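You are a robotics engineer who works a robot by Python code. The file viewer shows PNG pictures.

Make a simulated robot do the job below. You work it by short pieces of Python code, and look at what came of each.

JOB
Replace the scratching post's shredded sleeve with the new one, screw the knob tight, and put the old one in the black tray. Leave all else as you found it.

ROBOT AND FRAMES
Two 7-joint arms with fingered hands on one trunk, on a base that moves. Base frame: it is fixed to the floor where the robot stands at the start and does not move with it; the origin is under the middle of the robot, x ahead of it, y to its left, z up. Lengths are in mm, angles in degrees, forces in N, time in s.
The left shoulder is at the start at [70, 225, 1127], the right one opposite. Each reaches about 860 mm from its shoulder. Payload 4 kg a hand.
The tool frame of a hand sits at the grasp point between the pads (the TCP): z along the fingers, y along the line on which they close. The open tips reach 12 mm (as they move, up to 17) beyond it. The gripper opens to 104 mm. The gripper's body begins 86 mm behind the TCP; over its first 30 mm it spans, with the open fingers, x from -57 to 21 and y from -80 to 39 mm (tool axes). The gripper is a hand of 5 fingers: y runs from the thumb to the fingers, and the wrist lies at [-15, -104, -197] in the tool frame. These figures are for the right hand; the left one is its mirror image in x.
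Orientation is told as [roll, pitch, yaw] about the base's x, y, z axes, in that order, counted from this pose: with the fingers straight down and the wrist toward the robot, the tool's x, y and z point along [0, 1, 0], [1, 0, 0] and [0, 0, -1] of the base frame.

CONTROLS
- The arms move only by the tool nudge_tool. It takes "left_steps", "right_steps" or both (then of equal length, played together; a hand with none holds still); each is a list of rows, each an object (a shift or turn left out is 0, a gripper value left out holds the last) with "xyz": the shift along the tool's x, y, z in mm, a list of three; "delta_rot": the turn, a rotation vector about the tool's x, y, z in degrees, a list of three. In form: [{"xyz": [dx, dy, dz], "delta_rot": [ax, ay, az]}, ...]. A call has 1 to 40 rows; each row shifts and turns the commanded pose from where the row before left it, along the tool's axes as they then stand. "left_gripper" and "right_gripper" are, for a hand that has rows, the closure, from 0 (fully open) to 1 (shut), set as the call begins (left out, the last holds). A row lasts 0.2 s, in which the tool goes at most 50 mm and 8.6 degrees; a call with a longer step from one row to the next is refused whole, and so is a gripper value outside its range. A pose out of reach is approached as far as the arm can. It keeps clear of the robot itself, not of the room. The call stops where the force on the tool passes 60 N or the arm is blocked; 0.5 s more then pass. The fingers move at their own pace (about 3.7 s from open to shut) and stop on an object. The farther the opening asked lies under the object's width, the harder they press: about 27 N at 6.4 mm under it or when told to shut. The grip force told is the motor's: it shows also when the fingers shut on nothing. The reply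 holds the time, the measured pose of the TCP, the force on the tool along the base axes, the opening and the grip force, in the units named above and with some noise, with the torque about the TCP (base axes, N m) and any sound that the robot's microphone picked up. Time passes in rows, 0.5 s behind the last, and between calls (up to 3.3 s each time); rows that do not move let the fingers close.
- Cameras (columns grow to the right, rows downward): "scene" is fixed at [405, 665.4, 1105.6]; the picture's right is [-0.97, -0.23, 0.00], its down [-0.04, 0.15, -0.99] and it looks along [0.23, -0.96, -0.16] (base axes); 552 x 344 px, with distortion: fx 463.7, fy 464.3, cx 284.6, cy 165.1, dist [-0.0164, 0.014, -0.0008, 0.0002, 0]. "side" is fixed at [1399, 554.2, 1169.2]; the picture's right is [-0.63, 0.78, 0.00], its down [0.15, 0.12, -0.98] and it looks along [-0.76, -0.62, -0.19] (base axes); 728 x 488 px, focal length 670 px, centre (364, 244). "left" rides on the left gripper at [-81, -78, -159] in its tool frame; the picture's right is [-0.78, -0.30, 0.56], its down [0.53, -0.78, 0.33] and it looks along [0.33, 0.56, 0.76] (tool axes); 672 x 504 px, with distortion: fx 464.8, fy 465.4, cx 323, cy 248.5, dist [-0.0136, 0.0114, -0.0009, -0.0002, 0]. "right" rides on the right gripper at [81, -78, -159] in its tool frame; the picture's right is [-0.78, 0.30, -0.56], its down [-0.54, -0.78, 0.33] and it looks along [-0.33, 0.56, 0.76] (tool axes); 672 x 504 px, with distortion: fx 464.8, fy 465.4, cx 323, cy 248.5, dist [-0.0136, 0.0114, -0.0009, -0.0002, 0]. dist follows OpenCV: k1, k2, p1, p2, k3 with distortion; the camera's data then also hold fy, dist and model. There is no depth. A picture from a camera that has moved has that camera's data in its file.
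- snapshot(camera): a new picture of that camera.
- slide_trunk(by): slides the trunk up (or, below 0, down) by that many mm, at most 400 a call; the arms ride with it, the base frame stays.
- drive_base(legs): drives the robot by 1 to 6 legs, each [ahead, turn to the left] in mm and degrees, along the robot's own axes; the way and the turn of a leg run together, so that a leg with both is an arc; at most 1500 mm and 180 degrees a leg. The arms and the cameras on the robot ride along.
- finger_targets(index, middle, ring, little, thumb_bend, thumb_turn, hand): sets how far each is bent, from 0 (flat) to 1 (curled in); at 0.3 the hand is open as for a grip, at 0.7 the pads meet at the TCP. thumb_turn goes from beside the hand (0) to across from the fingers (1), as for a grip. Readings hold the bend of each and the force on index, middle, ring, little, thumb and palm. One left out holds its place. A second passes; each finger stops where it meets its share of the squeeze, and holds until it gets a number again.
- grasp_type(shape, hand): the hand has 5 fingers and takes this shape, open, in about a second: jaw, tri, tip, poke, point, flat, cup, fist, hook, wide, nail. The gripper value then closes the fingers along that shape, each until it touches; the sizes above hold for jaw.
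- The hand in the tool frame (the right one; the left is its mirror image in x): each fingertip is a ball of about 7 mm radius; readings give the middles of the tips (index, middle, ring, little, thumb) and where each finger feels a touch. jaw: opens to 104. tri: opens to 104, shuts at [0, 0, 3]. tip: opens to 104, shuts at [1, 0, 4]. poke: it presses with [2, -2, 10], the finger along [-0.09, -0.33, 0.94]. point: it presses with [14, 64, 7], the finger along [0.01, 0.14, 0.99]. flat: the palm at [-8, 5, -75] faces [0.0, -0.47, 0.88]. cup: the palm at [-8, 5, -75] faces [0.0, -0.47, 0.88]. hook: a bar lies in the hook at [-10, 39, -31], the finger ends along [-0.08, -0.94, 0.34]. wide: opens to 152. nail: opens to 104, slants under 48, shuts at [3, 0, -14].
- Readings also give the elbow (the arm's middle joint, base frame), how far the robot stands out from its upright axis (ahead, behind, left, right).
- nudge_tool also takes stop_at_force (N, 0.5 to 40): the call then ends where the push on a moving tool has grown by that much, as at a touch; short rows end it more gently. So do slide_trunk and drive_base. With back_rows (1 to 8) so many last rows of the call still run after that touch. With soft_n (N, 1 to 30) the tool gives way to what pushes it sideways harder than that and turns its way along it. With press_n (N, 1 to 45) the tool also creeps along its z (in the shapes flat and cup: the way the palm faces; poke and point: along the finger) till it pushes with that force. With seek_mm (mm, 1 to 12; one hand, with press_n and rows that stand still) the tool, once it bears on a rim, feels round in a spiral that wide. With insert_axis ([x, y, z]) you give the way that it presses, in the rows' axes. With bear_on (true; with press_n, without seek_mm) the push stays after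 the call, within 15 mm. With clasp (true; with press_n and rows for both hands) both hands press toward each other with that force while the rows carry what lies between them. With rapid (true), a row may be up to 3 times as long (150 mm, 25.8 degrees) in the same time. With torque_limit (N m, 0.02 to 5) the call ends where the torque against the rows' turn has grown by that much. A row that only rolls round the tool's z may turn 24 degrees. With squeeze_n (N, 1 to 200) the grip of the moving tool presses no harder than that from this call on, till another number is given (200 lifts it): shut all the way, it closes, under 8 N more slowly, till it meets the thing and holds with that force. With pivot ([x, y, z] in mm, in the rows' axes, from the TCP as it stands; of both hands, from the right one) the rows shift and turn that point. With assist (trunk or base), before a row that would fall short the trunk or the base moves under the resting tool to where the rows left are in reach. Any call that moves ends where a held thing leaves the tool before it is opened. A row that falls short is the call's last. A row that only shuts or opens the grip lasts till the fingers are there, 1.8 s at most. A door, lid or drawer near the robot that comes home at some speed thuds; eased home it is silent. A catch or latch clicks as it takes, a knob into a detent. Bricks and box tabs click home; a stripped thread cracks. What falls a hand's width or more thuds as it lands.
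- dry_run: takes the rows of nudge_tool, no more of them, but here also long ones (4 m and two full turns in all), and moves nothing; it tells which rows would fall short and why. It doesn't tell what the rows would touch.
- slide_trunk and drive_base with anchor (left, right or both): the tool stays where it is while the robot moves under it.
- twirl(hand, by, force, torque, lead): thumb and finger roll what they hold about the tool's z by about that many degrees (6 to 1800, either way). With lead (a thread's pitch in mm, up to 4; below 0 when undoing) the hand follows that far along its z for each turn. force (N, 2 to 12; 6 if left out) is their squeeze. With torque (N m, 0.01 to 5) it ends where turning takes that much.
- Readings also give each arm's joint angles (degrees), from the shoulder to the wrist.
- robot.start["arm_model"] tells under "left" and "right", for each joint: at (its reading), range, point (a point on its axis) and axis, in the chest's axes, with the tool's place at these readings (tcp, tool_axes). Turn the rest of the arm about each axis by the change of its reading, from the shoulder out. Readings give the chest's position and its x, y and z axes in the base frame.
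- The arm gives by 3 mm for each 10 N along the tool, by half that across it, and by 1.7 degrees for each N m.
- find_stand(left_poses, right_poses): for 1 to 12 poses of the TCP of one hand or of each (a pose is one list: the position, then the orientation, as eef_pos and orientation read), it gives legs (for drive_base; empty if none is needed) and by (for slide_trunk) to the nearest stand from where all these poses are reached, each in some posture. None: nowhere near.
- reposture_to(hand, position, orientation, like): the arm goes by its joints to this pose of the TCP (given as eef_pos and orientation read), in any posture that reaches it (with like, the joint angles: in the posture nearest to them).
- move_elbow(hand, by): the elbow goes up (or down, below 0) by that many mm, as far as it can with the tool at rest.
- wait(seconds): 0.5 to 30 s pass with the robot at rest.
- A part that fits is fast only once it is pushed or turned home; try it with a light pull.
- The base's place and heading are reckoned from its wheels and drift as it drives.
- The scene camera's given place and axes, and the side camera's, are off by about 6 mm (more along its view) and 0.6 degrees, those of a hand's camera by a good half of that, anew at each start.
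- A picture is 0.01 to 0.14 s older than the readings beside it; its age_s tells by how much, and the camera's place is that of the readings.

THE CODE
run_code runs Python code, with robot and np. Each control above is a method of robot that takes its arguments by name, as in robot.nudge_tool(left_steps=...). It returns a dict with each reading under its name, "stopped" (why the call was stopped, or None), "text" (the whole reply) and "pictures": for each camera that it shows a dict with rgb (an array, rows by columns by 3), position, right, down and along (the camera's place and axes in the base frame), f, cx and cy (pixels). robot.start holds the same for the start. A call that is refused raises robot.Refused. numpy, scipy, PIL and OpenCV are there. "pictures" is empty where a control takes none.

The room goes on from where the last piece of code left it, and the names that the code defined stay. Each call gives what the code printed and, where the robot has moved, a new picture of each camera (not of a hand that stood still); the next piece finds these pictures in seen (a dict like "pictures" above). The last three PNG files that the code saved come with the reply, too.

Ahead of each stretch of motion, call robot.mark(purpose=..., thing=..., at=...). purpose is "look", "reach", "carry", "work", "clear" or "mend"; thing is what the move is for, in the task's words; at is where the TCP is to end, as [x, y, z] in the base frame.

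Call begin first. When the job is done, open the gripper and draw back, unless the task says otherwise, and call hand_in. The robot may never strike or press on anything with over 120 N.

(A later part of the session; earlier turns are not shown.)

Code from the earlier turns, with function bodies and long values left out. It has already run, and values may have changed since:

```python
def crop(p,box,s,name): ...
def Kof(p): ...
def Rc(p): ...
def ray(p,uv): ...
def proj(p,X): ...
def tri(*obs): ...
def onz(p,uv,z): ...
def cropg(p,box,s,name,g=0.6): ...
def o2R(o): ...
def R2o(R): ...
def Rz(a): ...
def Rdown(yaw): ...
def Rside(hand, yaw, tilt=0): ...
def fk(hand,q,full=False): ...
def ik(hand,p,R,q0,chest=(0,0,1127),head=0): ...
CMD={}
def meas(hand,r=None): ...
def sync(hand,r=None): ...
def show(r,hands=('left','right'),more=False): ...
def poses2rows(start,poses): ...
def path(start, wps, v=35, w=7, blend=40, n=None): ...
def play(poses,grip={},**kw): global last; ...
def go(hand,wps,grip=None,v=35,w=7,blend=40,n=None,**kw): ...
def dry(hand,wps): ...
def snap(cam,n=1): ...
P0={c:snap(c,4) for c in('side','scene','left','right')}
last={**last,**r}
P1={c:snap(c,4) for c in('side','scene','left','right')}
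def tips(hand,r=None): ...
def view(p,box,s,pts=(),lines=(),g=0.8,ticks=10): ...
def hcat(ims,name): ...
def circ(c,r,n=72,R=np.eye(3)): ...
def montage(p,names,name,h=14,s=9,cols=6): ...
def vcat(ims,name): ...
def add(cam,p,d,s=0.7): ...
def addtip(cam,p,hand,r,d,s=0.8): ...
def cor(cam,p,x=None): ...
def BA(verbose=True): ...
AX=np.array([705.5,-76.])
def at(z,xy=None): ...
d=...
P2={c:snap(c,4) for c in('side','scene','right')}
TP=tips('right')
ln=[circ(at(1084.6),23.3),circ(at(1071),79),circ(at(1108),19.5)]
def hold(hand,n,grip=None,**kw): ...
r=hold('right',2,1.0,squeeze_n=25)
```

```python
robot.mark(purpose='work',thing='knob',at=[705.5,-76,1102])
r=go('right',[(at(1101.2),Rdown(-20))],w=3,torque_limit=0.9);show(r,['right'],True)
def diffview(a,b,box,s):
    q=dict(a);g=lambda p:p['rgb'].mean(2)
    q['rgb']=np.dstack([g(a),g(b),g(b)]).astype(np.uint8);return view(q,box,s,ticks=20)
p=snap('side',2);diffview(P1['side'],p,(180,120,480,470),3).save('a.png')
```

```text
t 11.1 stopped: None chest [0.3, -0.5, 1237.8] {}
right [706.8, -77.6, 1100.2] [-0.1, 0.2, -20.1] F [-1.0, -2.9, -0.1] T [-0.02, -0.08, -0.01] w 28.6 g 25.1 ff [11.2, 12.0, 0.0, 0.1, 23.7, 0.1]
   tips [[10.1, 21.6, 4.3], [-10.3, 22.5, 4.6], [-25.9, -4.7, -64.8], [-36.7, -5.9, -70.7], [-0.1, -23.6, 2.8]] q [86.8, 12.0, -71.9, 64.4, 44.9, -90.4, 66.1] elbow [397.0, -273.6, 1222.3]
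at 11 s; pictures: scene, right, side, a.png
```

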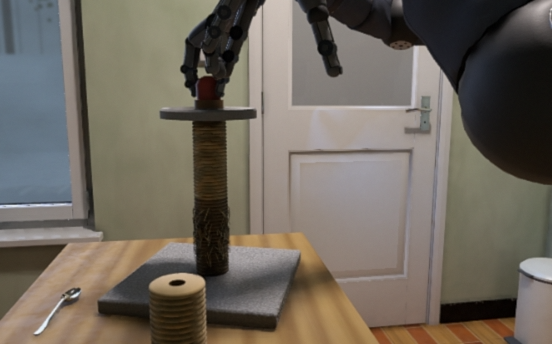

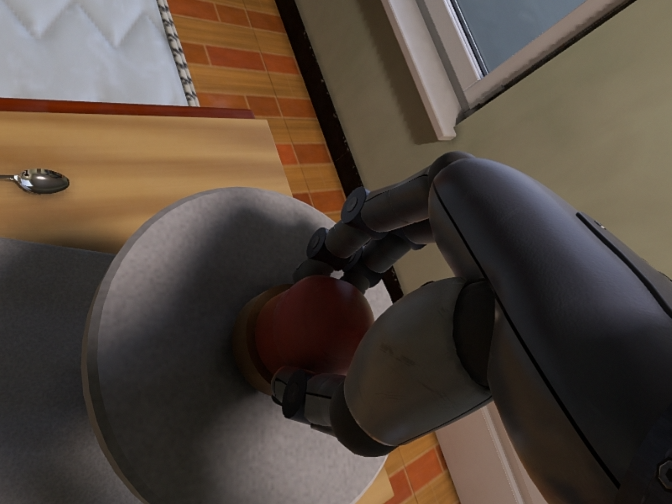

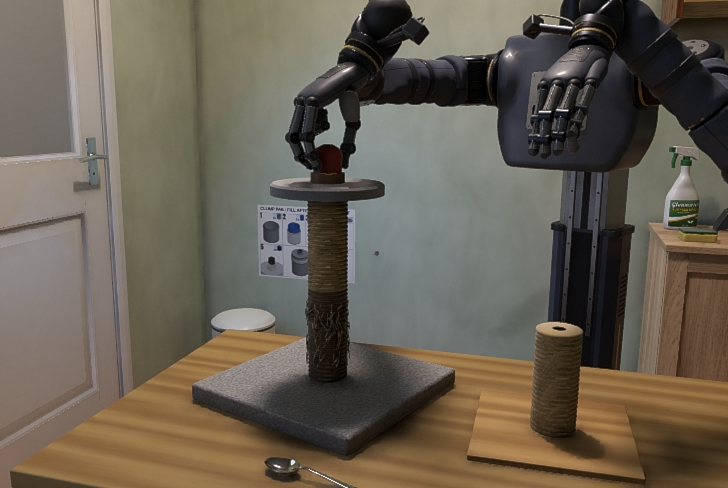

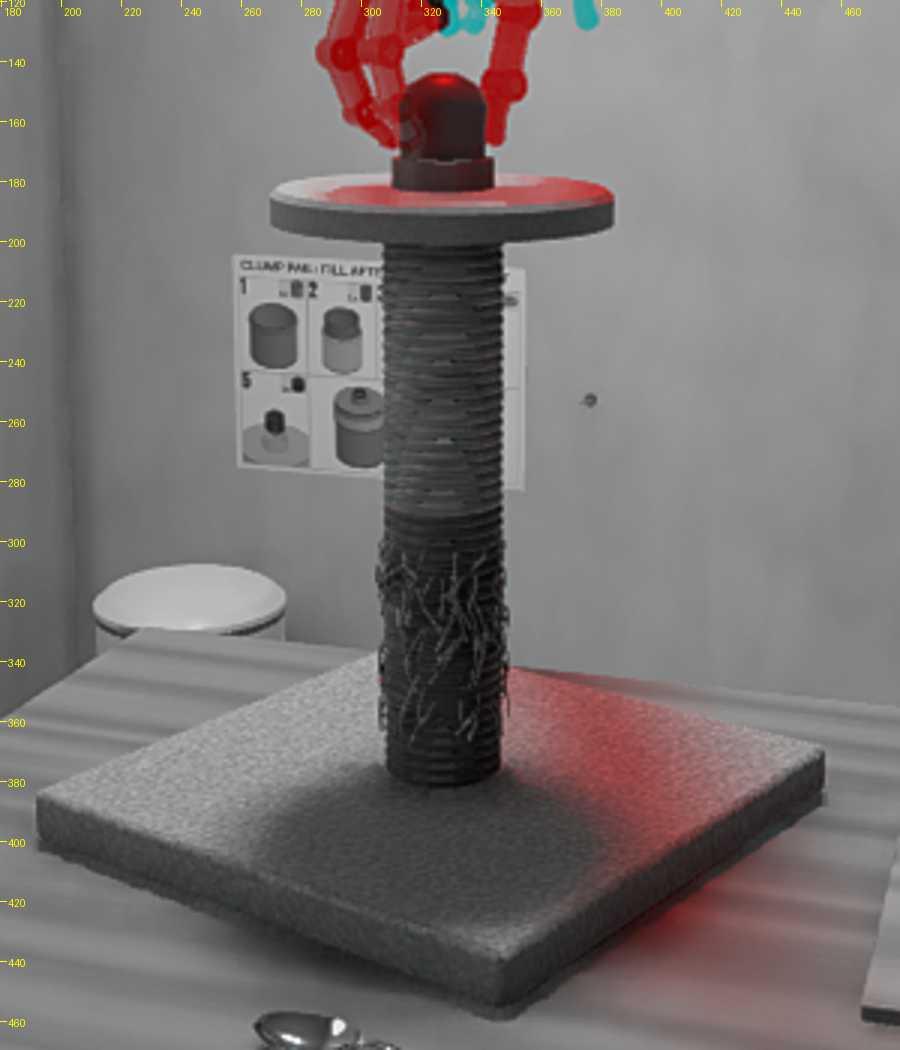

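```python
CMD['right']=(np.array([706.8,-77.4,1100.2]),Rdown(-20))
AX=np.array([706.5,-78.])
r=go('right',[(at(1100.9),Rdown(25))],w=8,torque_limit=0.9);show(r,['right'])
if np.linalg.norm(r['right_contact_force'][:2])<5 and not r['stopped']:
    r=go('right',[(at(1101.5),Rdown(65))],w=8,torque_limit=0.9);show(r,['right'],True)
p=snap('side',2);diffview(P1['side'],p,(180,120,480,470),3).save('a.png')
```

```text
t 13.1 stopped: None chest [0.5, -0.7, 1234.4] {}
right [706.7, -77.5, 1100.4] [0.0, 0.2, 25.3] F [1.6, -1.9, 0.1] T [-0.02, -0.05, -0.03] w 28.6 g 25.1 ff [12.0, 12.9, 0.1, 0.1, 23.7, 0.0]
t 14.9 stopped: None chest [0.2, -0.2, 1238.1] {}
right [705.7, -77.7, 1101.4] [0.2, -0.1, 65.3] F [0.8, -1.6, -0.7] T [0.02, -0.04, 0.0] w 27.8 g 24.9 ff [12.7, 13.0, 0.0, 0.0, 24.8, 0.0]
   tips [[10.1, 21.6, 4.3], [-8.9, 21.9, 3.8], [-25.9, -4.7, -64.8], [-36.7, -5.9, -70.7], [1.2, -24.0, 3.5]] q [84.9, 13.5, -58.3, 43.2, 87.4, -77.8, -40.0] elbow [393.1, -285.0, 1217.9]
at 15 s; pictures: scene, right, side, a.png
```

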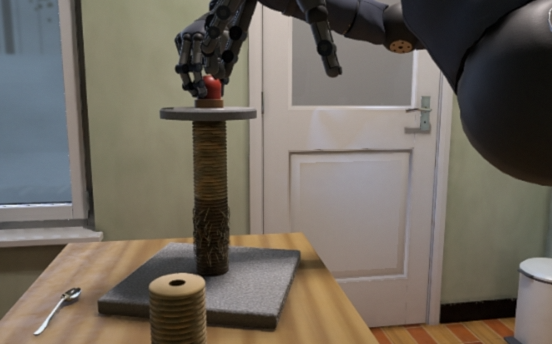

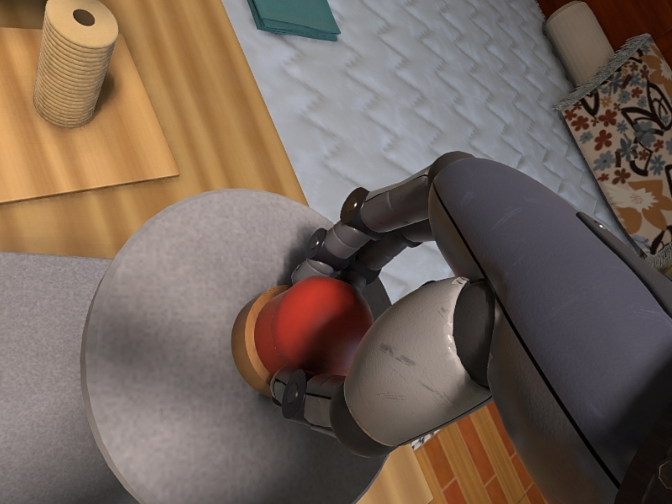

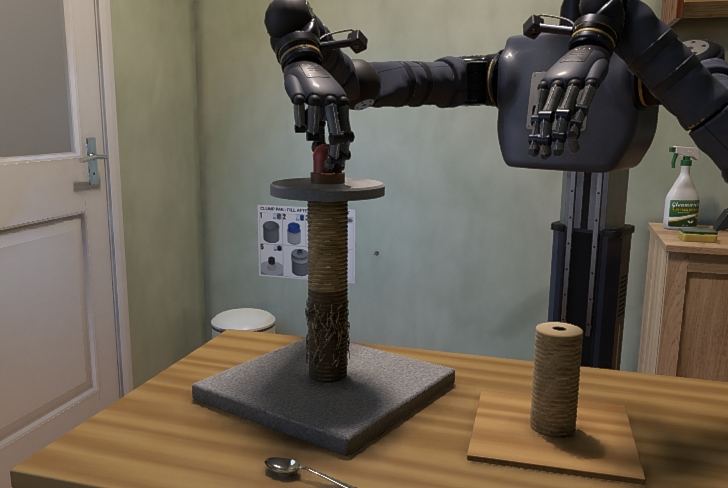

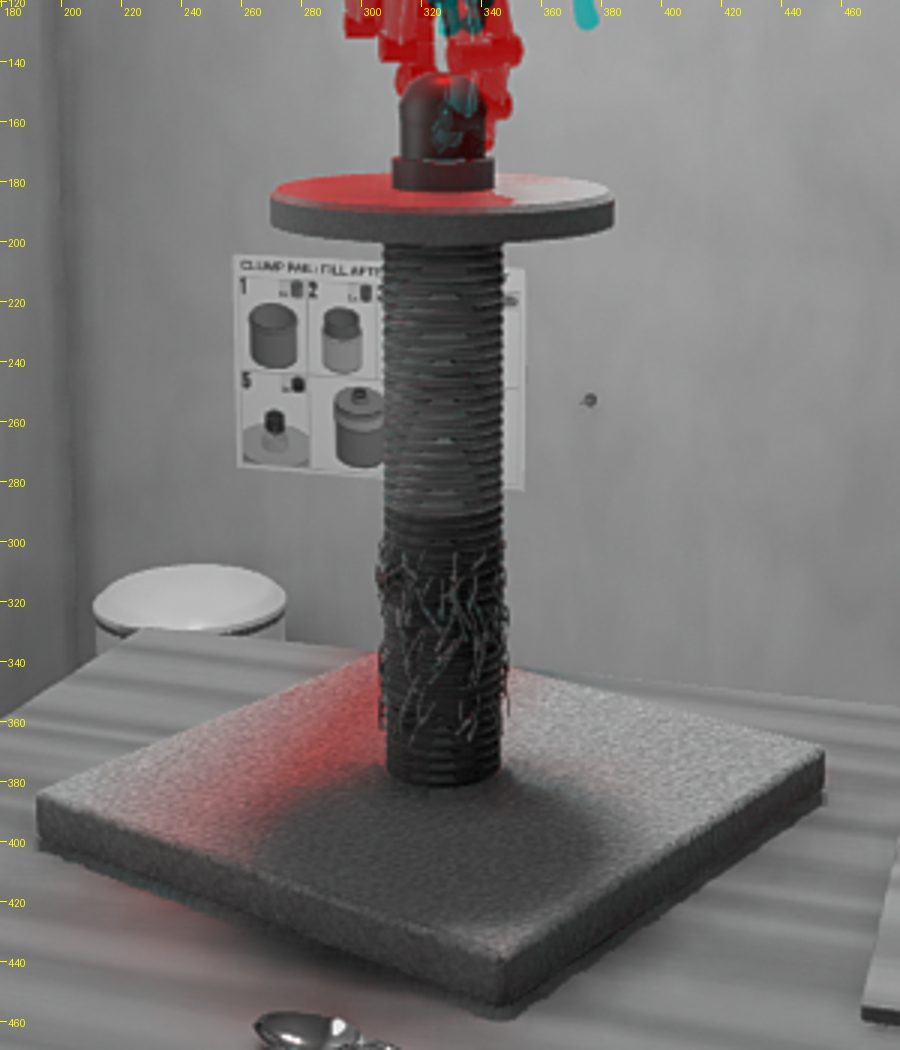

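```python
P3={c:snap(c,2) for c in('side','scene','right')};r3=last
AX=np.array([706.7,-78.4])
kz=1101.2;turned=100
def unstroke():
    global kz,turned
    a=[CMD['right']]*2+path(CMD['right'],[(at(kz),Rdown(-40))],w=16)
    r=play({'right':a},{'right':0.56});show(r,['right'])
    r=hold('right',1,1.0,squeeze_n=15);show(r,['right'])
    a=path(CMD['right'],[(at(kz+1.2),Rdown(65))],w=14)+[(at(kz+3),Rdown(65))]*3
    r=play({'right':a},torque_limit=0.6);show(r,['right']);print('mean',r.get('right_mean force'))
    kz+=0.9;turned+=105
    return r
try:
    r=unstroke()
except robot.Refused as e: print(e)
```

```text
t 18.3 stopped: None chest [0.4, 0.5, 1237.0] {}
right [704.7, -77.1, 1102.2] [0.0, -0.1, -40.3] F [0.8, 0.0, -0.3] T [-0.01, 0.03, -0.02] w 45.0 g 0.1 ff [0.1, 0.0, 0.1, 0.0, 0.0, 0.0]
t 19.6 stopped: None chest [0.5, 0.1, 1236.9] {}
right [705.5, -77.3, 1101.9] [-0.1, 0.1, -40.0] F [0.1, -0.4, -1.3] T [0.01, -0.04, -0.02] w 33.2 g 14.6 ff [7.7, 6.8, 0.1, 0.0, 14.5, 0.1]
t 22.3 stopped: None chest [1.8, -1.4, 1236.8] {}
right [706.9, -77.6, 1102.9] [0.3, 0.1, 65.0] F [0.8, -2.4, -3.5] T [0.01, -0.02, -0.05] w 31.9 g 14.8 ff [7.3, 6.9, 0.1, 0.1, 15.0, 0.1]
mean [1.14, -2.09, -2.91]
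at 22 s; pictures: scene, right, side
```

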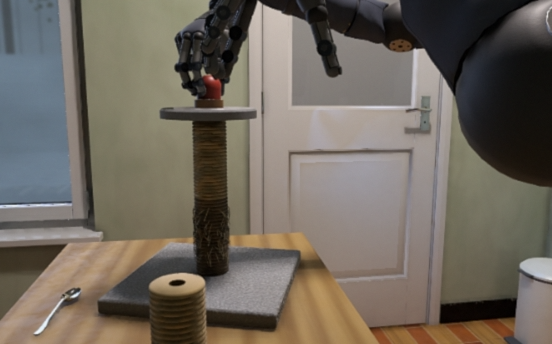

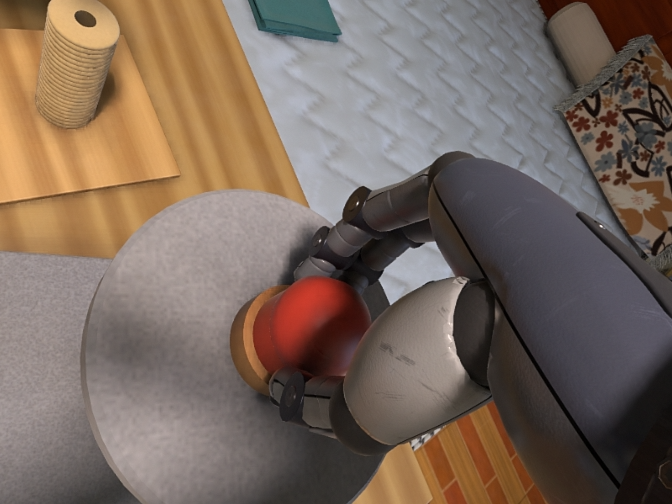

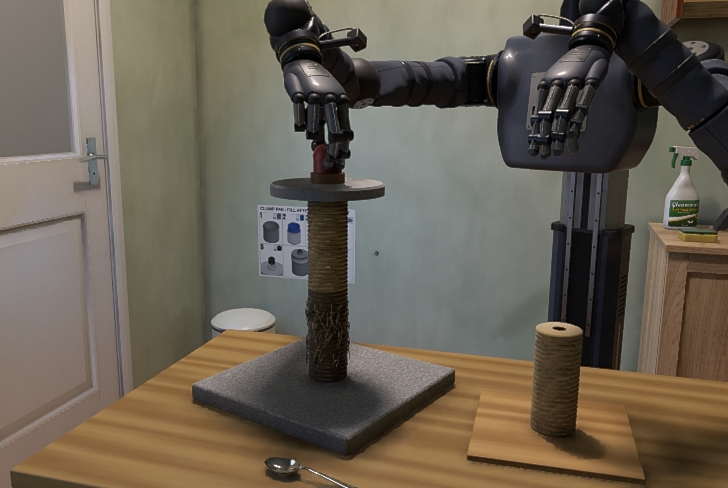

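```python
AX=np.array([707.0,-78.9])
ims=[view(P1['side'],(305,135,350,190),6)]
for i in range(3):
    r=unstroke();print('turned',turned)
    ims.append(view(snap('side',2),(305,135,350,190),6))
    if r['stopped'] or r['right_mean force'][2]>-1.5:break
hcat(ims,'a.png')
```

```text
t 26.3 stopped: None chest [0.6, 0.3, 1237.0] {}
right [706.6, -77.3, 1103.0] [0.1, 0.1, -39.7] F [-0.1, -0.6, -0.4] T [0.02, 0.0, 0.0] w 45.3 g 0.0 ff [0.1, 0.0, 0.0, 0.0, 0.0, 0.0]
t 27.8 stopped: None chest [0.7, 0.2, 1237.0] {}
right [706.6, -77.5, 1102.6] [0.1, 0.0, -39.7] F [0.1, -0.2, 0.7] T [-0.06, 0.0, -0.04] w 32.2 g 11.9 ff [4.8, 6.0, 0.0, 0.1, 10.2, 0.0]
t 30.5 stopped: None chest [0.4, -0.3, 1238.1] {}
right [707.2, -77.4, 1103.2] [0.2, 0.0, 65.1] F [-2.3, 0.3, -4.4] T [0.05, 0.01, 0.01] w 31.1 g 15.1 ff [6.4, 6.5, 0.1, 0.0, 13.7, 0.0]
mean [-1.23, -0.31, -3.73]
turned 310
t 34.4 stopped: None chest [-0.1, -0.1, 1237.9] {}
right [706.5, -78.7, 1103.3] [0.1, -0.2, -39.8] F [0.1, 0.0, 0.2] T [-0.03, 0.0, 0.0] w 45.3 g 0.1 ff [0.0, 0.0, 0.0, 0.1, 0.1, 0.0]
t 36.6 stopped: None chest [0.1, -0.2, 1237.8] {}
right [705.0, -78.5, 1103.5] [-0.1, 0.1, -40.2] F [-1.4, 0.0, 0.1] T [0.0, 0.02, 0.02] w 31.9 g 14.7 ff [6.9, 7.2, 0.1, 0.1, 15.2, 0.0]
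t 39.3 stopped: None chest [0.1, -1.0, 1235.6] {}
right [707.1, -77.4, 1103.5] [0.3, 0.0, 65.2] F [-0.7, 1.0, -3.4] T [0.03, -0.03, -0.04] w 31.5 g 14.8 ff [7.1, 8.2, 0.0, 0.0, 14.1, 0.0]
mean [-0.53, 0.75, -3.25]
turned 415
t 43.5 stopped: None chest [0.9, 0.2, 1238.1] {}
right [706.8, -77.7, 1103.7] [0.1, 0.3, -40.1] F [0.2, -0.9, 0.7] T [0.01, -0.01, 0.01] w 45.9 g 0.1 ff [0.0, 0.0, 0.0, 0.0, 0.0, 0.1]
t 45.8 stopped: None chest [0.3, -0.0, 1238.5] {}
right [705.7, -78.3, 1102.5] [0.0, 0.2, -40.0] F [-1.0, 1.2, -1.9] T [-0.01, -0.01, 0.04] w 31.4 g 15.6 ff [7.6, 6.4, 0.1, 0.0, 14.9, 0.1]
t 48.5 stopped: None chest [0.7, -0.1, 1238.9] {}
right [707.1, -77.3, 1104.2] [0.2, -0.1, 65.1] F [-1.0, 0.6, -6.3] T [-0.01, -0.04, -0.04] w 31.3 g 15.3 ff [8.5, 6.9, 0.0, 0.0, 14.3, 0.1]
mean [-1.19, 1.56, -6.33]
turned 520
at 49 s; pictures: scene, side, a.png
```

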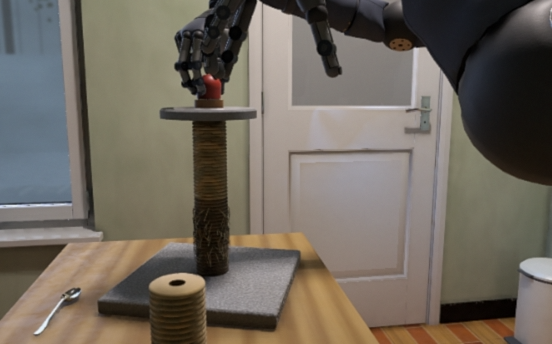

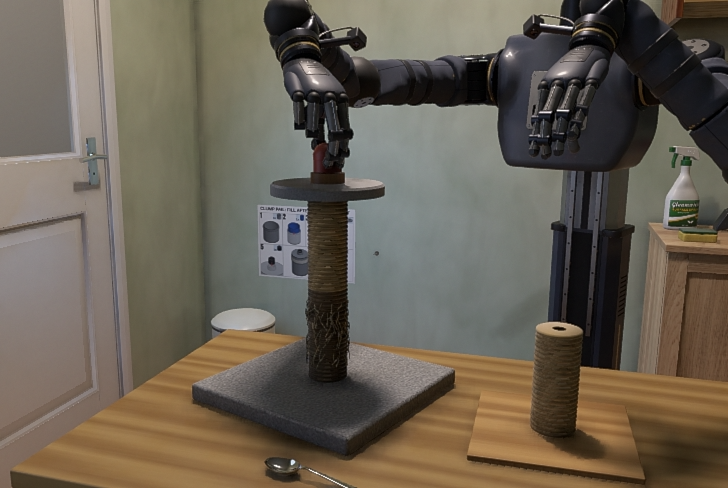

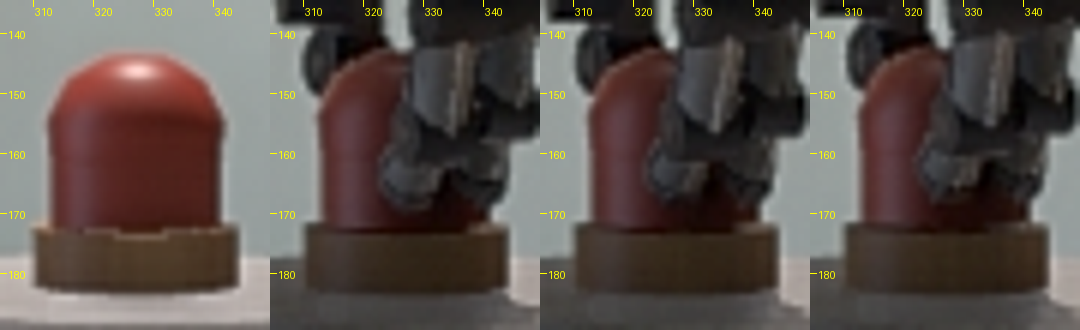

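```python
P4={c:snap(c,4) for c in('side','scene','right')};r4=last
hcat([view(P2['side'],(305,135,350,190),10,ticks=5),view(P3['side'],(305,135,350,190),10,ticks=5),view(P4['side'],(305,135,350,190),10,ticks=5)],'a.png')
hcat([view(P0['scene'],(188,68,230,115),10,ticks=5),view(P3['scene'],(188,68,230,115),10,ticks=5),view(P4['scene'],(188,68,230,115),10,ticks=5)],'b.png')
hcat([view(P3['right'],(215,260,385,420),4),view(P4['right'],(215,260,385,420),4)],'c.png')
```

```text
at 49 s; pictures: a.png, b.png, c.png
```

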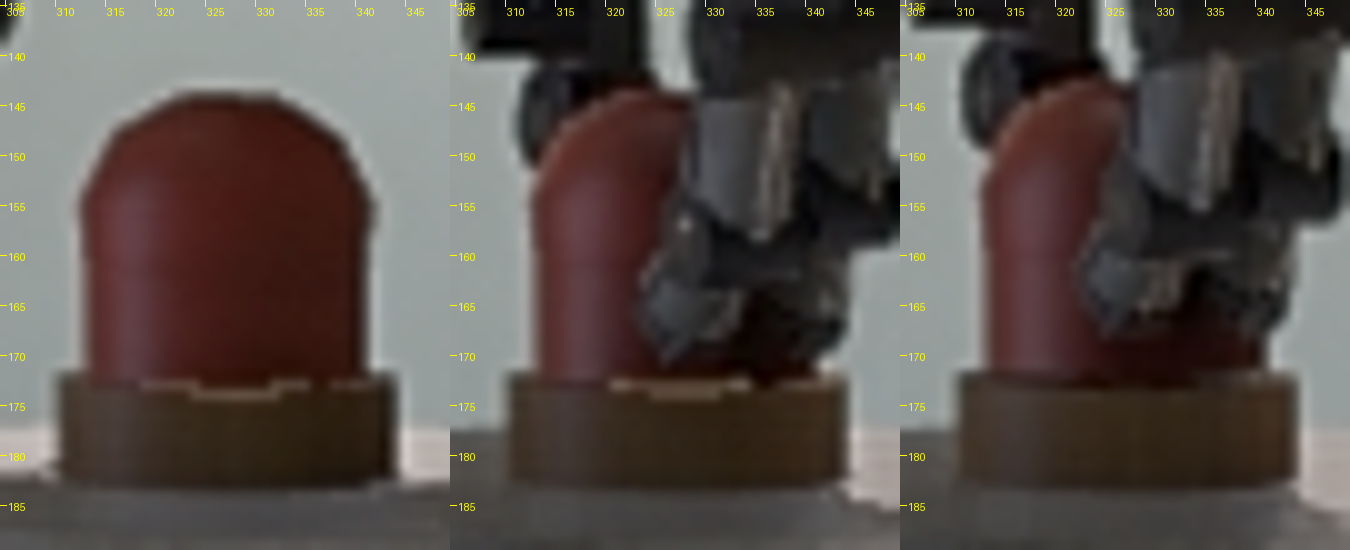

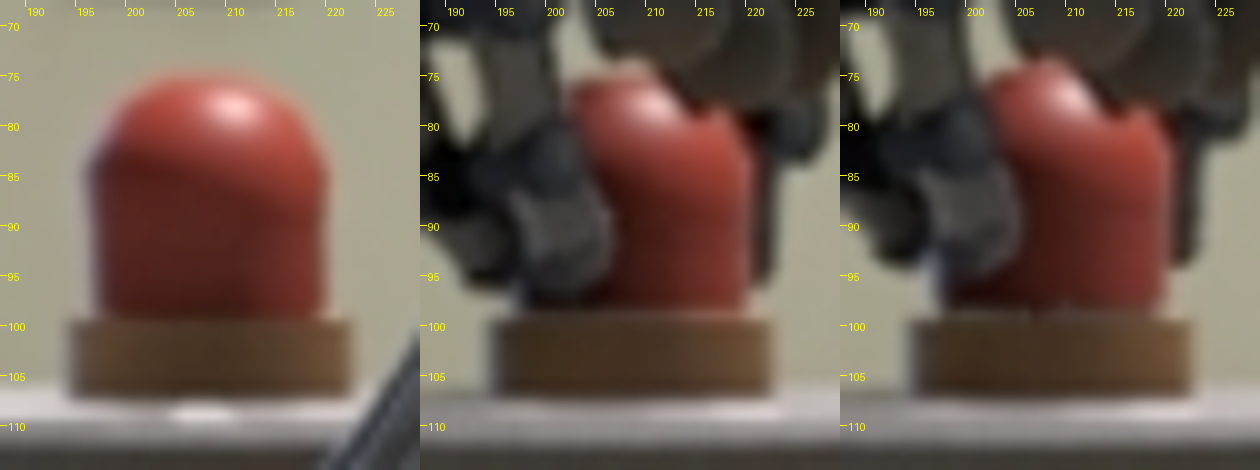

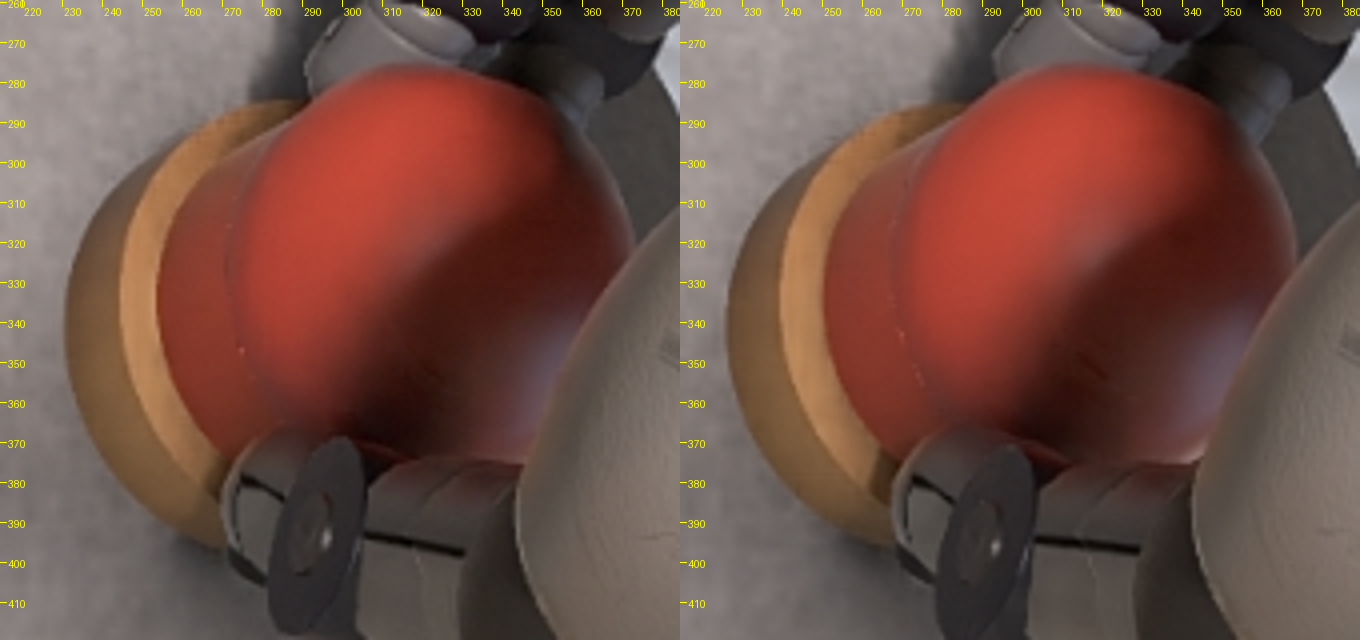

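```python
AX=np.array([706.8,-78.5]);kz=1103.0
def unstroke():
    global kz,turned
    a=[CMD['right']]*1+path(CMD['right'],[(at(kz),Rdown(-42))],w=18)
    r=play({'right':a},{'right':0.56})
    r=hold('right',1,1.0,squeeze_n=15)
    a=path(CMD['right'],[(at(kz+0.7),Rdown(66))],w=16)+[(at(kz+2.5),Rdown(66))]*3
    r=play({'right':a},torque_limit=0.6);show(r,['right']);print('mean',r.get('right_mean force'))
    kz+=0.38;turned+=108
    return r
ims=[]
for i in range(4):
    r=unstroke();print('turned',turned)
    ims.append(view(snap('scene',2),(188,62,230,115),8))
    if r['stopped'] or r['right_mean force'][2]>-1.5:break
hcat(ims,'a.png')
```

```text
t 57.3 stopped: None chest [0.9, -0.2, 1236.9] {}
right [705.4, -77.2, 1102.7] [0.3, -0.1, 66.1] F [0.9, -0.4, -2.6] T [0.01, 0.01, -0.07] w 30.9 g 14.5 ff [7.5, 7.0, 0.0, 0.0, 14.2, 0.0]
mean [-0.03, 0.44, -1.6]
turned 628
t 65.3 stopped: None chest [1.2, -0.5, 1239.2] {}
right [706.1, -77.2, 1104.6] [0.3, 0.1, 66.0] F [-0.2, -0.8, -2.2] T [0.03, -0.07, -0.08] w 29.8 g 14.9 ff [7.3, 7.1, 0.0, 0.1, 13.7, 0.0]
mean [0.3, 0.0, -2.64]
turned 736
t 73.5 stopped: None chest [1.1, -0.2, 1240.5] {}
right [706.7, -77.3, 1105.1] [0.5, 0.0, 66.1] F [0.7, 1.4, -3.8] T [0.01, 0.02, -0.03] w 30.6 g 15.2 ff [8.2, 7.6, 0.0, 0.0, 14.2, 0.1]
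mean [0.61, 0.53, -3.39]
turned 844
t 81.5 stopped: None chest [1.6, -0.2, 1241.1] {}
right [706.5, -77.1, 1105.4] [0.2, -0.2, 65.9] F [-0.5, -2.0, -3.2] T [0.02, -0.01, -0.01] w 32.0 g 15.2 ff [6.0, 6.5, 0.1, 0.0, 14.2, 0.1]
mean [-0.1, -1.49, -2.98]
turned 952
at 82 s; pictures: scene, side, a.png
```

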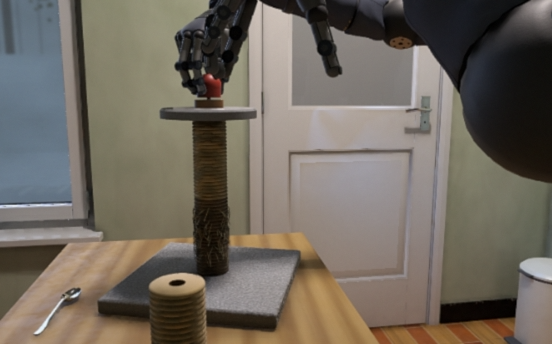

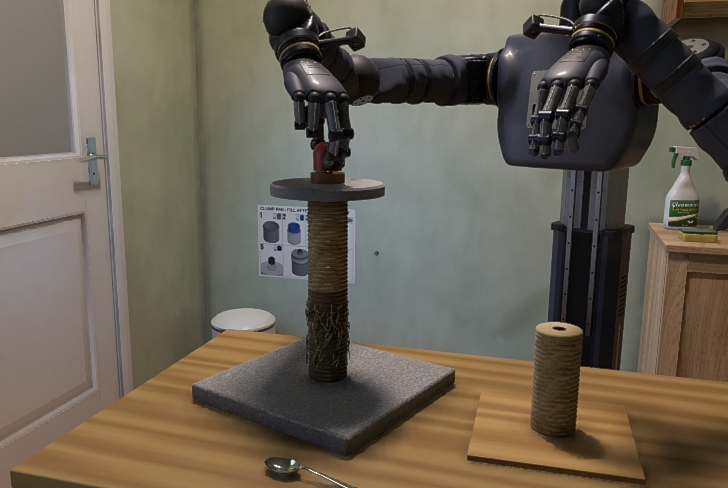

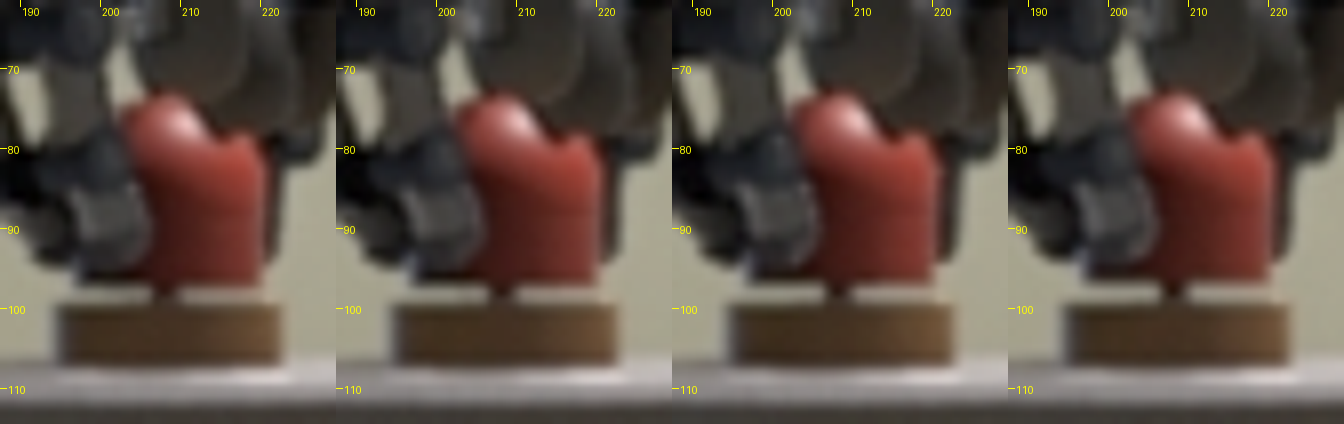

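```python
p,R=CMD['right']
r=play({'right':[(p+[0,0,1.0],R)]+[(p+[0,0,2.0],R)]*3});show(r,['right'],True);print(r.get('right_mean force'))
P5={c:snap(c,4) for c in('side','scene','right')}
hcat([view(P5['scene'],(188,62,230,115),8),view(P5['side'],(305,135,350,190),8),view(P5['right'],(215,260,385,420),3)],'a.png')
```

```text
t 82.4 stopped: None chest [2.0, -0.3, 1241.1] {}
right [705.8, -77.6, 1104.8] [0.2, -0.2, 65.9] F [-1.1, -2.2, -6.2] T [0.07, -0.03, -0.06] w 32.1 g 15.1 ff [6.2, 6.2, 0.0, 0.0, 14.4, 0.0]
   tips [[8.9, 23.2, 3.3], [-8.5, 23.6, 3.9], [-26.0, -5.0, -65.1], [-37.0, -5.7, -70.3], [0.2, -24.3, 2.8]] q [86.1, 14.0, -61.3, 42.7, 90.6, -77.0, -40.8] elbow [393.8, -288.3, 1229.3]
[-0.63, -1.55, -6.1]
at 82 s; pictures: scene, side, a.png
```

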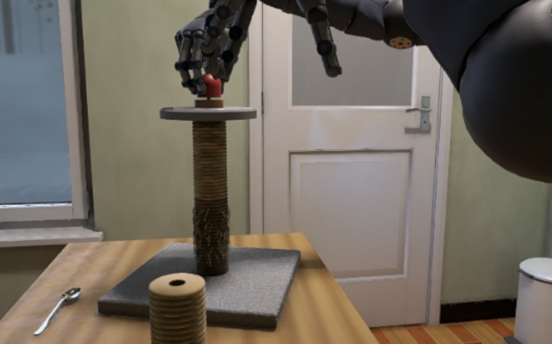

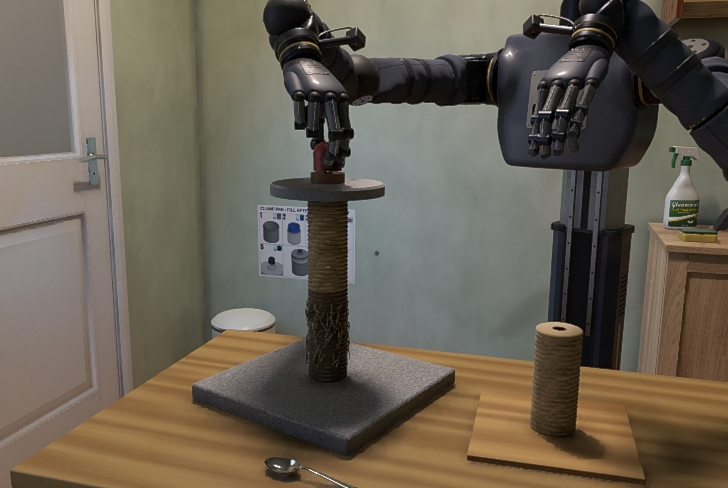

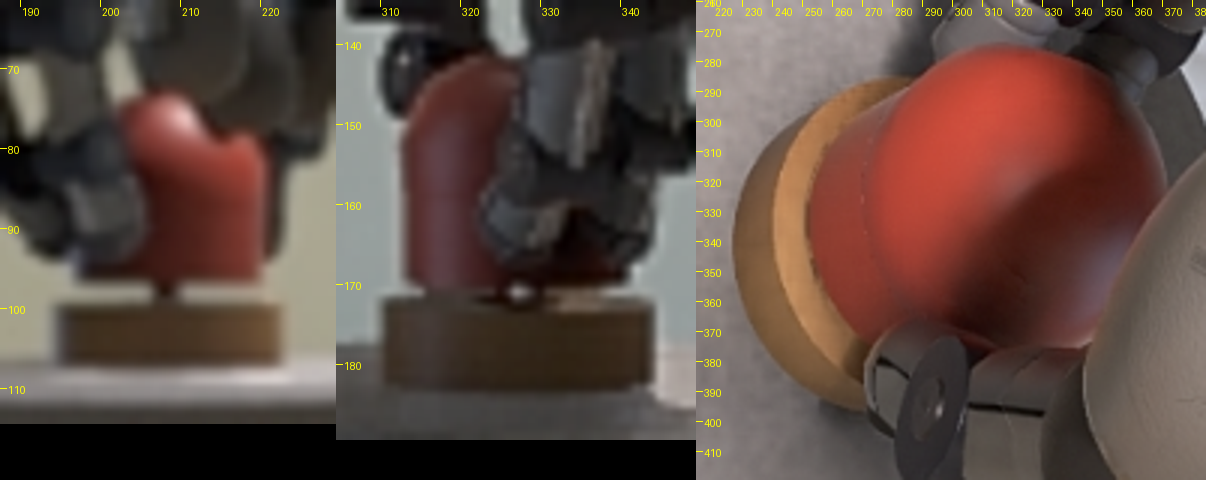

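```python
def unstroke():
    global kz,turned
    a=path(CMD['right'],[(at(kz),Rdown(-42))],w=18);a=[(at(kz+1),CMD['right'][1])]+[(at(kz),R) for _,R in a]
    r=play({'right':a},{'right':0.56})
    r=hold('right',1,1.0,squeeze_n=15)
    a=path(CMD['right'],[(at(kz+0.8),Rdown(66))],w=16)+[(at(kz+3.2),Rdown(66))]*3
    r=play({'right':a},torque_limit=0.6);show(r,['right']);print('mean',r.get('right_mean force'))
    kz+=0.35;turned+=108
    return r
ims=[]
for i in range(4):
    r=unstroke();print('turned',turned)
    ims.append(view(snap('scene',2),(188,62,230,115),8))
    if r['stopped'] or r['right_mean force'][2]>-1.5:break
hcat(ims,'a.png')
```

```text
t 88.9 stopped: None chest [1.1, 0.7, 1238.2] {}
right [706.2, -77.6, 1105.5] [0.1, 0.0, 65.9] F [-2.4, 0.8, -3.6] T [0.0, -0.04, -0.04] w 31.5 g 14.7 ff [7.5, 8.0, 0.1, 0.0, 15.4, 0.0]
mean [-1.93, -0.14, -3.49]
turned 1060
t 94.9 stopped: None chest [0.3, -0.0, 1241.0] {}
right [706.1, -77.5, 1106.1] [0.1, 0.1, 66.1] F [0.2, 1.4, -4.9] T [0.05, -0.01, -0.07] w 31.0 g 14.9 ff [7.5, 8.3, 0.0, 0.0, 14.9, 0.0]
mean [0.75, 0.7, -3.35]
turned 1168
t 101.0 stopped: None chest [1.1, 0.3, 1239.8] {}
right [707.3, -76.4, 1107.2] [0.4, -0.2, 66.0] F [-2.0, -0.5, -3.7] T [0.05, -0.05, -0.06] w 31.1 g 14.3 ff [6.7, 7.7, 0.0, 0.1, 15.1, 0.0]
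mean [-1.54, -0.01, -3.16]
turned 1276
t 107.1 stopped: None chest [-0.2, 0.9, 1238.3] {}
right [706.2, -77.0, 1105.7] [0.3, 0.0, 66.2] F [0.2, 1.3, -1.9] T [0.04, -0.01, -0.03] w 32.2 g 15.4 ff [7.6, 5.3, 0.0, 0.0, 13.0, 0.0]
mean [0.49, 0.61, -2.47]
turned 1384
at 107 s; pictures: scene, side, a.png
```

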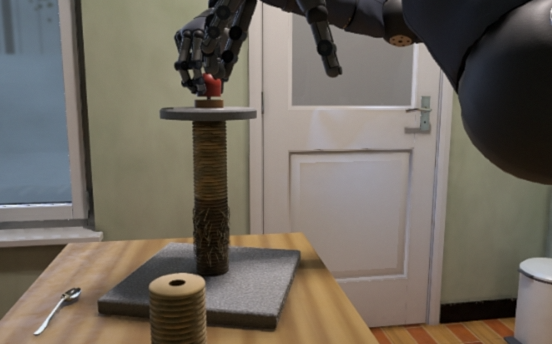

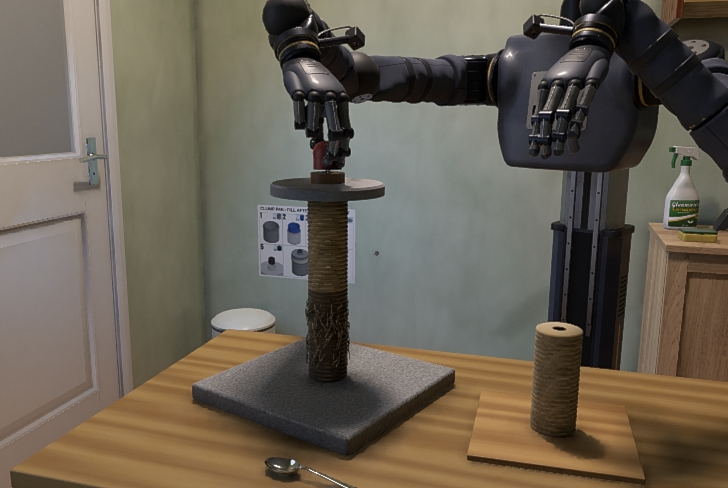

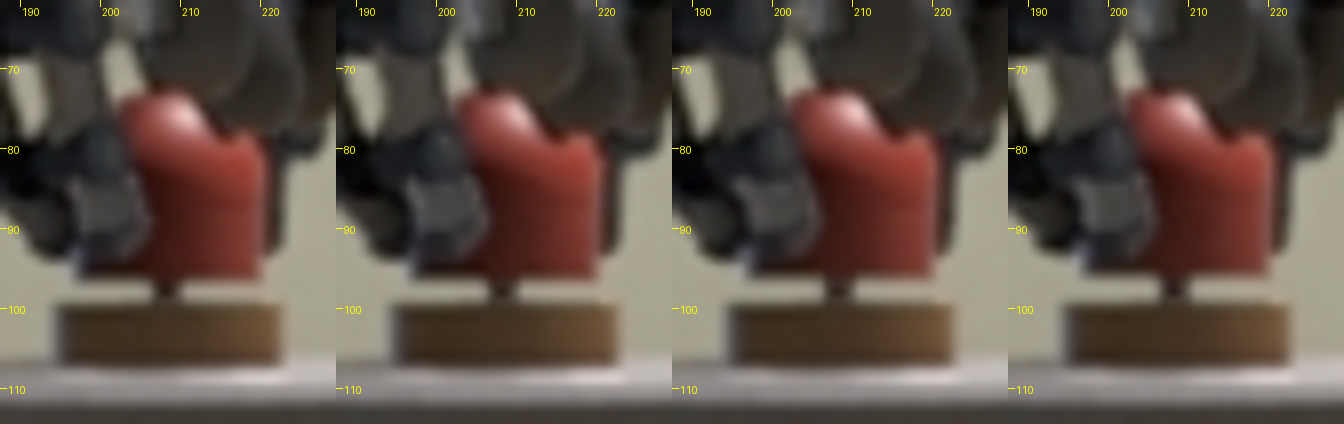

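```python
ims=[]
for i in range(4):
    r=unstroke();print('turned',turned)
    ims.append(view(snap('scene',2),(188,62,230,115),8))
    if r['stopped'] or r['right_mean force'][2]>-1.5:break
hcat(ims,'a.png')
```

```text
t 113.4 stopped: None chest [-0.0, 1.5, 1240.2] {}
right [706.2, -75.8, 1107.2] [0.1, -0.1, 66.1] F [0.4, -0.3, -0.4] T [0.01, -0.01, -0.01] w 29.5 g 10.3 ff [6.1, 5.1, 0.0, 0.0, 10.5, 0.2]
mean [0.28, -0.26, -0.74]
turned 1492
at 113 s; pictures: scene, side, a.png
```

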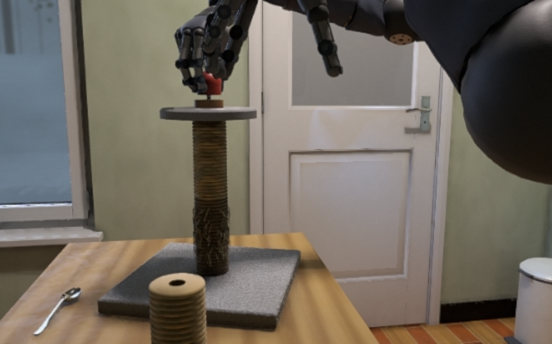

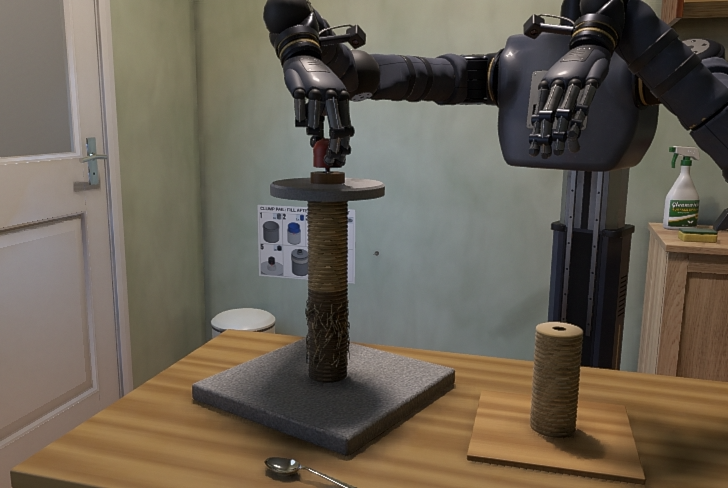

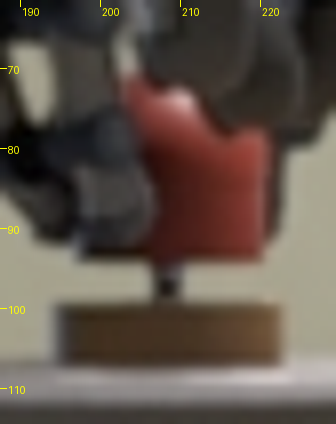

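```python
P6={c:snap(c,3) for c in('side','scene','right')};r6=last;show(r6,['right'],True);print(CMD['right'][0])
robot.mark(purpose='carry',thing='knob',at=[706,-77,1140])
p,R=CMD['right']
r=go('right',[(p+[0,0,32],R)],v=8,stop_at_force=6);show(r,['right'],True)
P7={c:snap(c,3) for c in('side','scene','right')};r7=last
hcat([view(P7['scene'],(178,32,240,125),7),view(P7['side'],(295,100,360,195),7),view(P7['right'],(185,250,385,440),3)],'a.png')
```

```text
t 113.4 stopped: None chest [-0.0, 1.5, 1240.2] {}
right [706.2, -75.8, 1107.2] [0.1, -0.1, 66.1] F [0.4, -0.3, -0.4] T [0.01, -0.01, -0.01] w 29.5 g 10.3 ff [6.1, 5.1, 0.0, 0.0, 10.5, 0.2]
   tips [[9.9, 21.9, 4.9], [-7.8, 21.9, 3.8], [-24.3, -4.7, -64.9], [-37.1, -4.6, -71.1], [-1.0, -24.8, 2.7]] q [87.7, 14.1, -65.0, 41.7, 94.2, -76.1, -41.4] elbow [394.3, -286.2, 1238.5]
[ 706.8  -78.5 1109.1]
t 115.2 stopped: None chest [-0.1, 1.7, 1240.2] {}
right [705.8, -77.2, 1141.7] [0.1, -0.1, 66.1] F [-0.2, -0.5, 0.3] T [0.02, -0.01, -0.02] w 29.5 g 10.1 ff [6.3, 4.6, 0.0, 0.1, 9.9, 0.0]
   tips [[9.9, 21.9, 4.9], [-7.8, 21.9, 3.8], [-24.3, -4.7, -64.9], [-37.1, -4.6, -71.1], [1.1, -24.8, 3.1]] q [91.0, 12.7, -63.9, 38.9, 94.2, -79.0, -41.4] elbow [394.7, -278.1, 1255.7]
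at 115 s; pictures: scene, right, side, a.png
```

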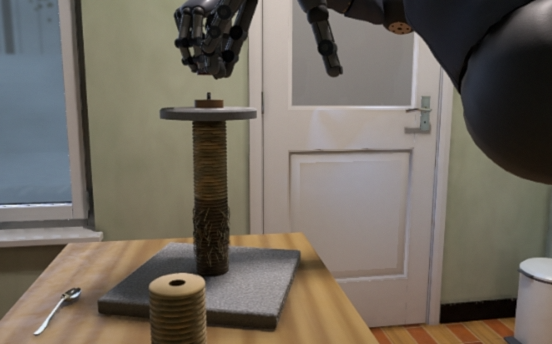

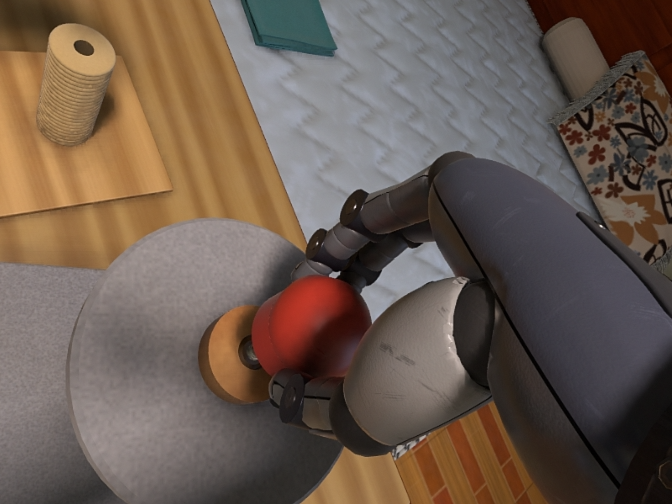

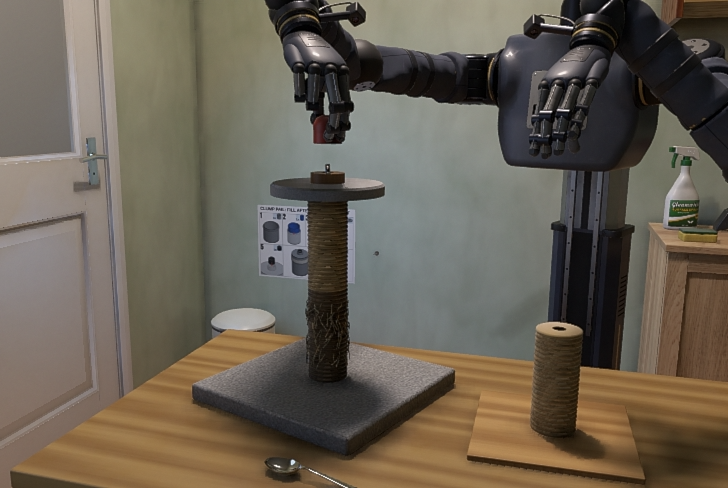

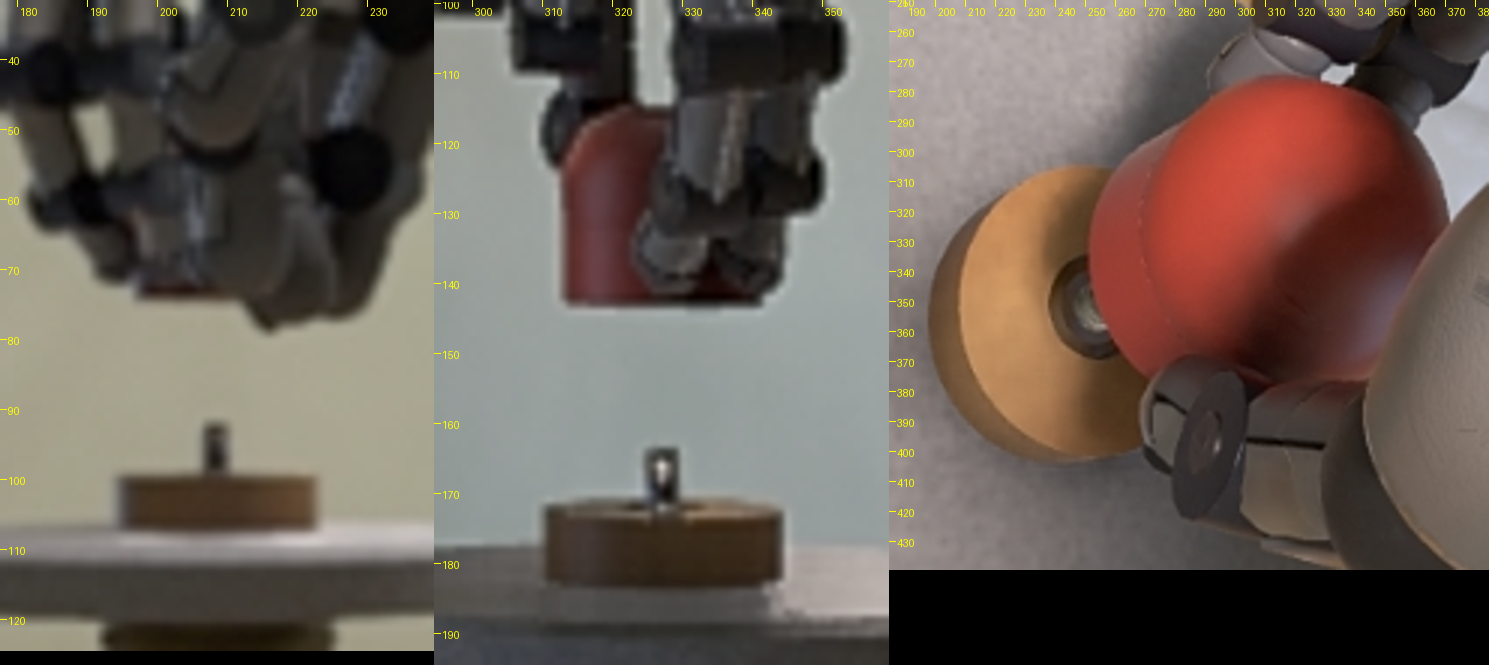

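```python
KN=np.array([612.,-188.])
robot.mark(purpose='carry',thing='knob',at=[612,-188,800])
wp=[((600,-215,1141),Rdown(20)),((600,-208,960),Rdown(10)),(at(850,KN),Rdown(10)),(at(810,KN),Rdown(10))]
d=dry('right',wp)
if 'every row is in reach' in d:
    r=go('right',wp,v=40,w=8,blend=60);show(r,['right'])
    r=go('right',[(at(796,KN),Rdown(10))],v=2,stop_at_force=2);show(r,['right'],True)
```

```text
every row is in reach
right fingertips at the last pose, as now bent (base frame): [[631.0, -173.0, 805.0], [634.0, -191.0, 806.0], [610.0, -213.0, 875.0], [612.0, -224.0, 881.0], [586.0, -191.0, 807.0]]
t 119.0 stopped: None chest [0.6, 0.4, 1238.8] {}
right [610.9, -186.6, 809.6] [0.1, 0.2, 10.1] F [0.2, 0.6, -0.6] T [-0.01, 0.01, -0.06] w 30.8 g 14.7 ff [9.1, 6.3, 0.0, 0.1, 14.1, 0.0]
t 121.3 stopped: stopped in row 9 (right hand): the force on the tool changed by as much as was asked; the commanded pose now lies on the row's line, as far along as the tool got chest [0.4, 0.4, 1238.8] {}
right [610.3, -188.4, 799.2] [0.1, 0.1, 10.0] F [0.3, -0.3, 0.9] T [-0.01, -0.04, -0.01] w 31.1 g 15.8 ff [9.4, 6.5, 0.0, 0.0, 14.5, 0.0]
   tips [[9.8, 21.9, 3.6], [-9.8, 22.1, 4.4], [-24.8, -4.8, -65.5], [-37.1, -4.6, -71.1], [0.7, -24.4, 3.0]] q [57.6, 39.8, -84.4, 83.9, 36.5, -45.4, 52.5] elbow [297.1, -421.6, 1096.8]
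at 121 s; pictures: scene, right, side
```

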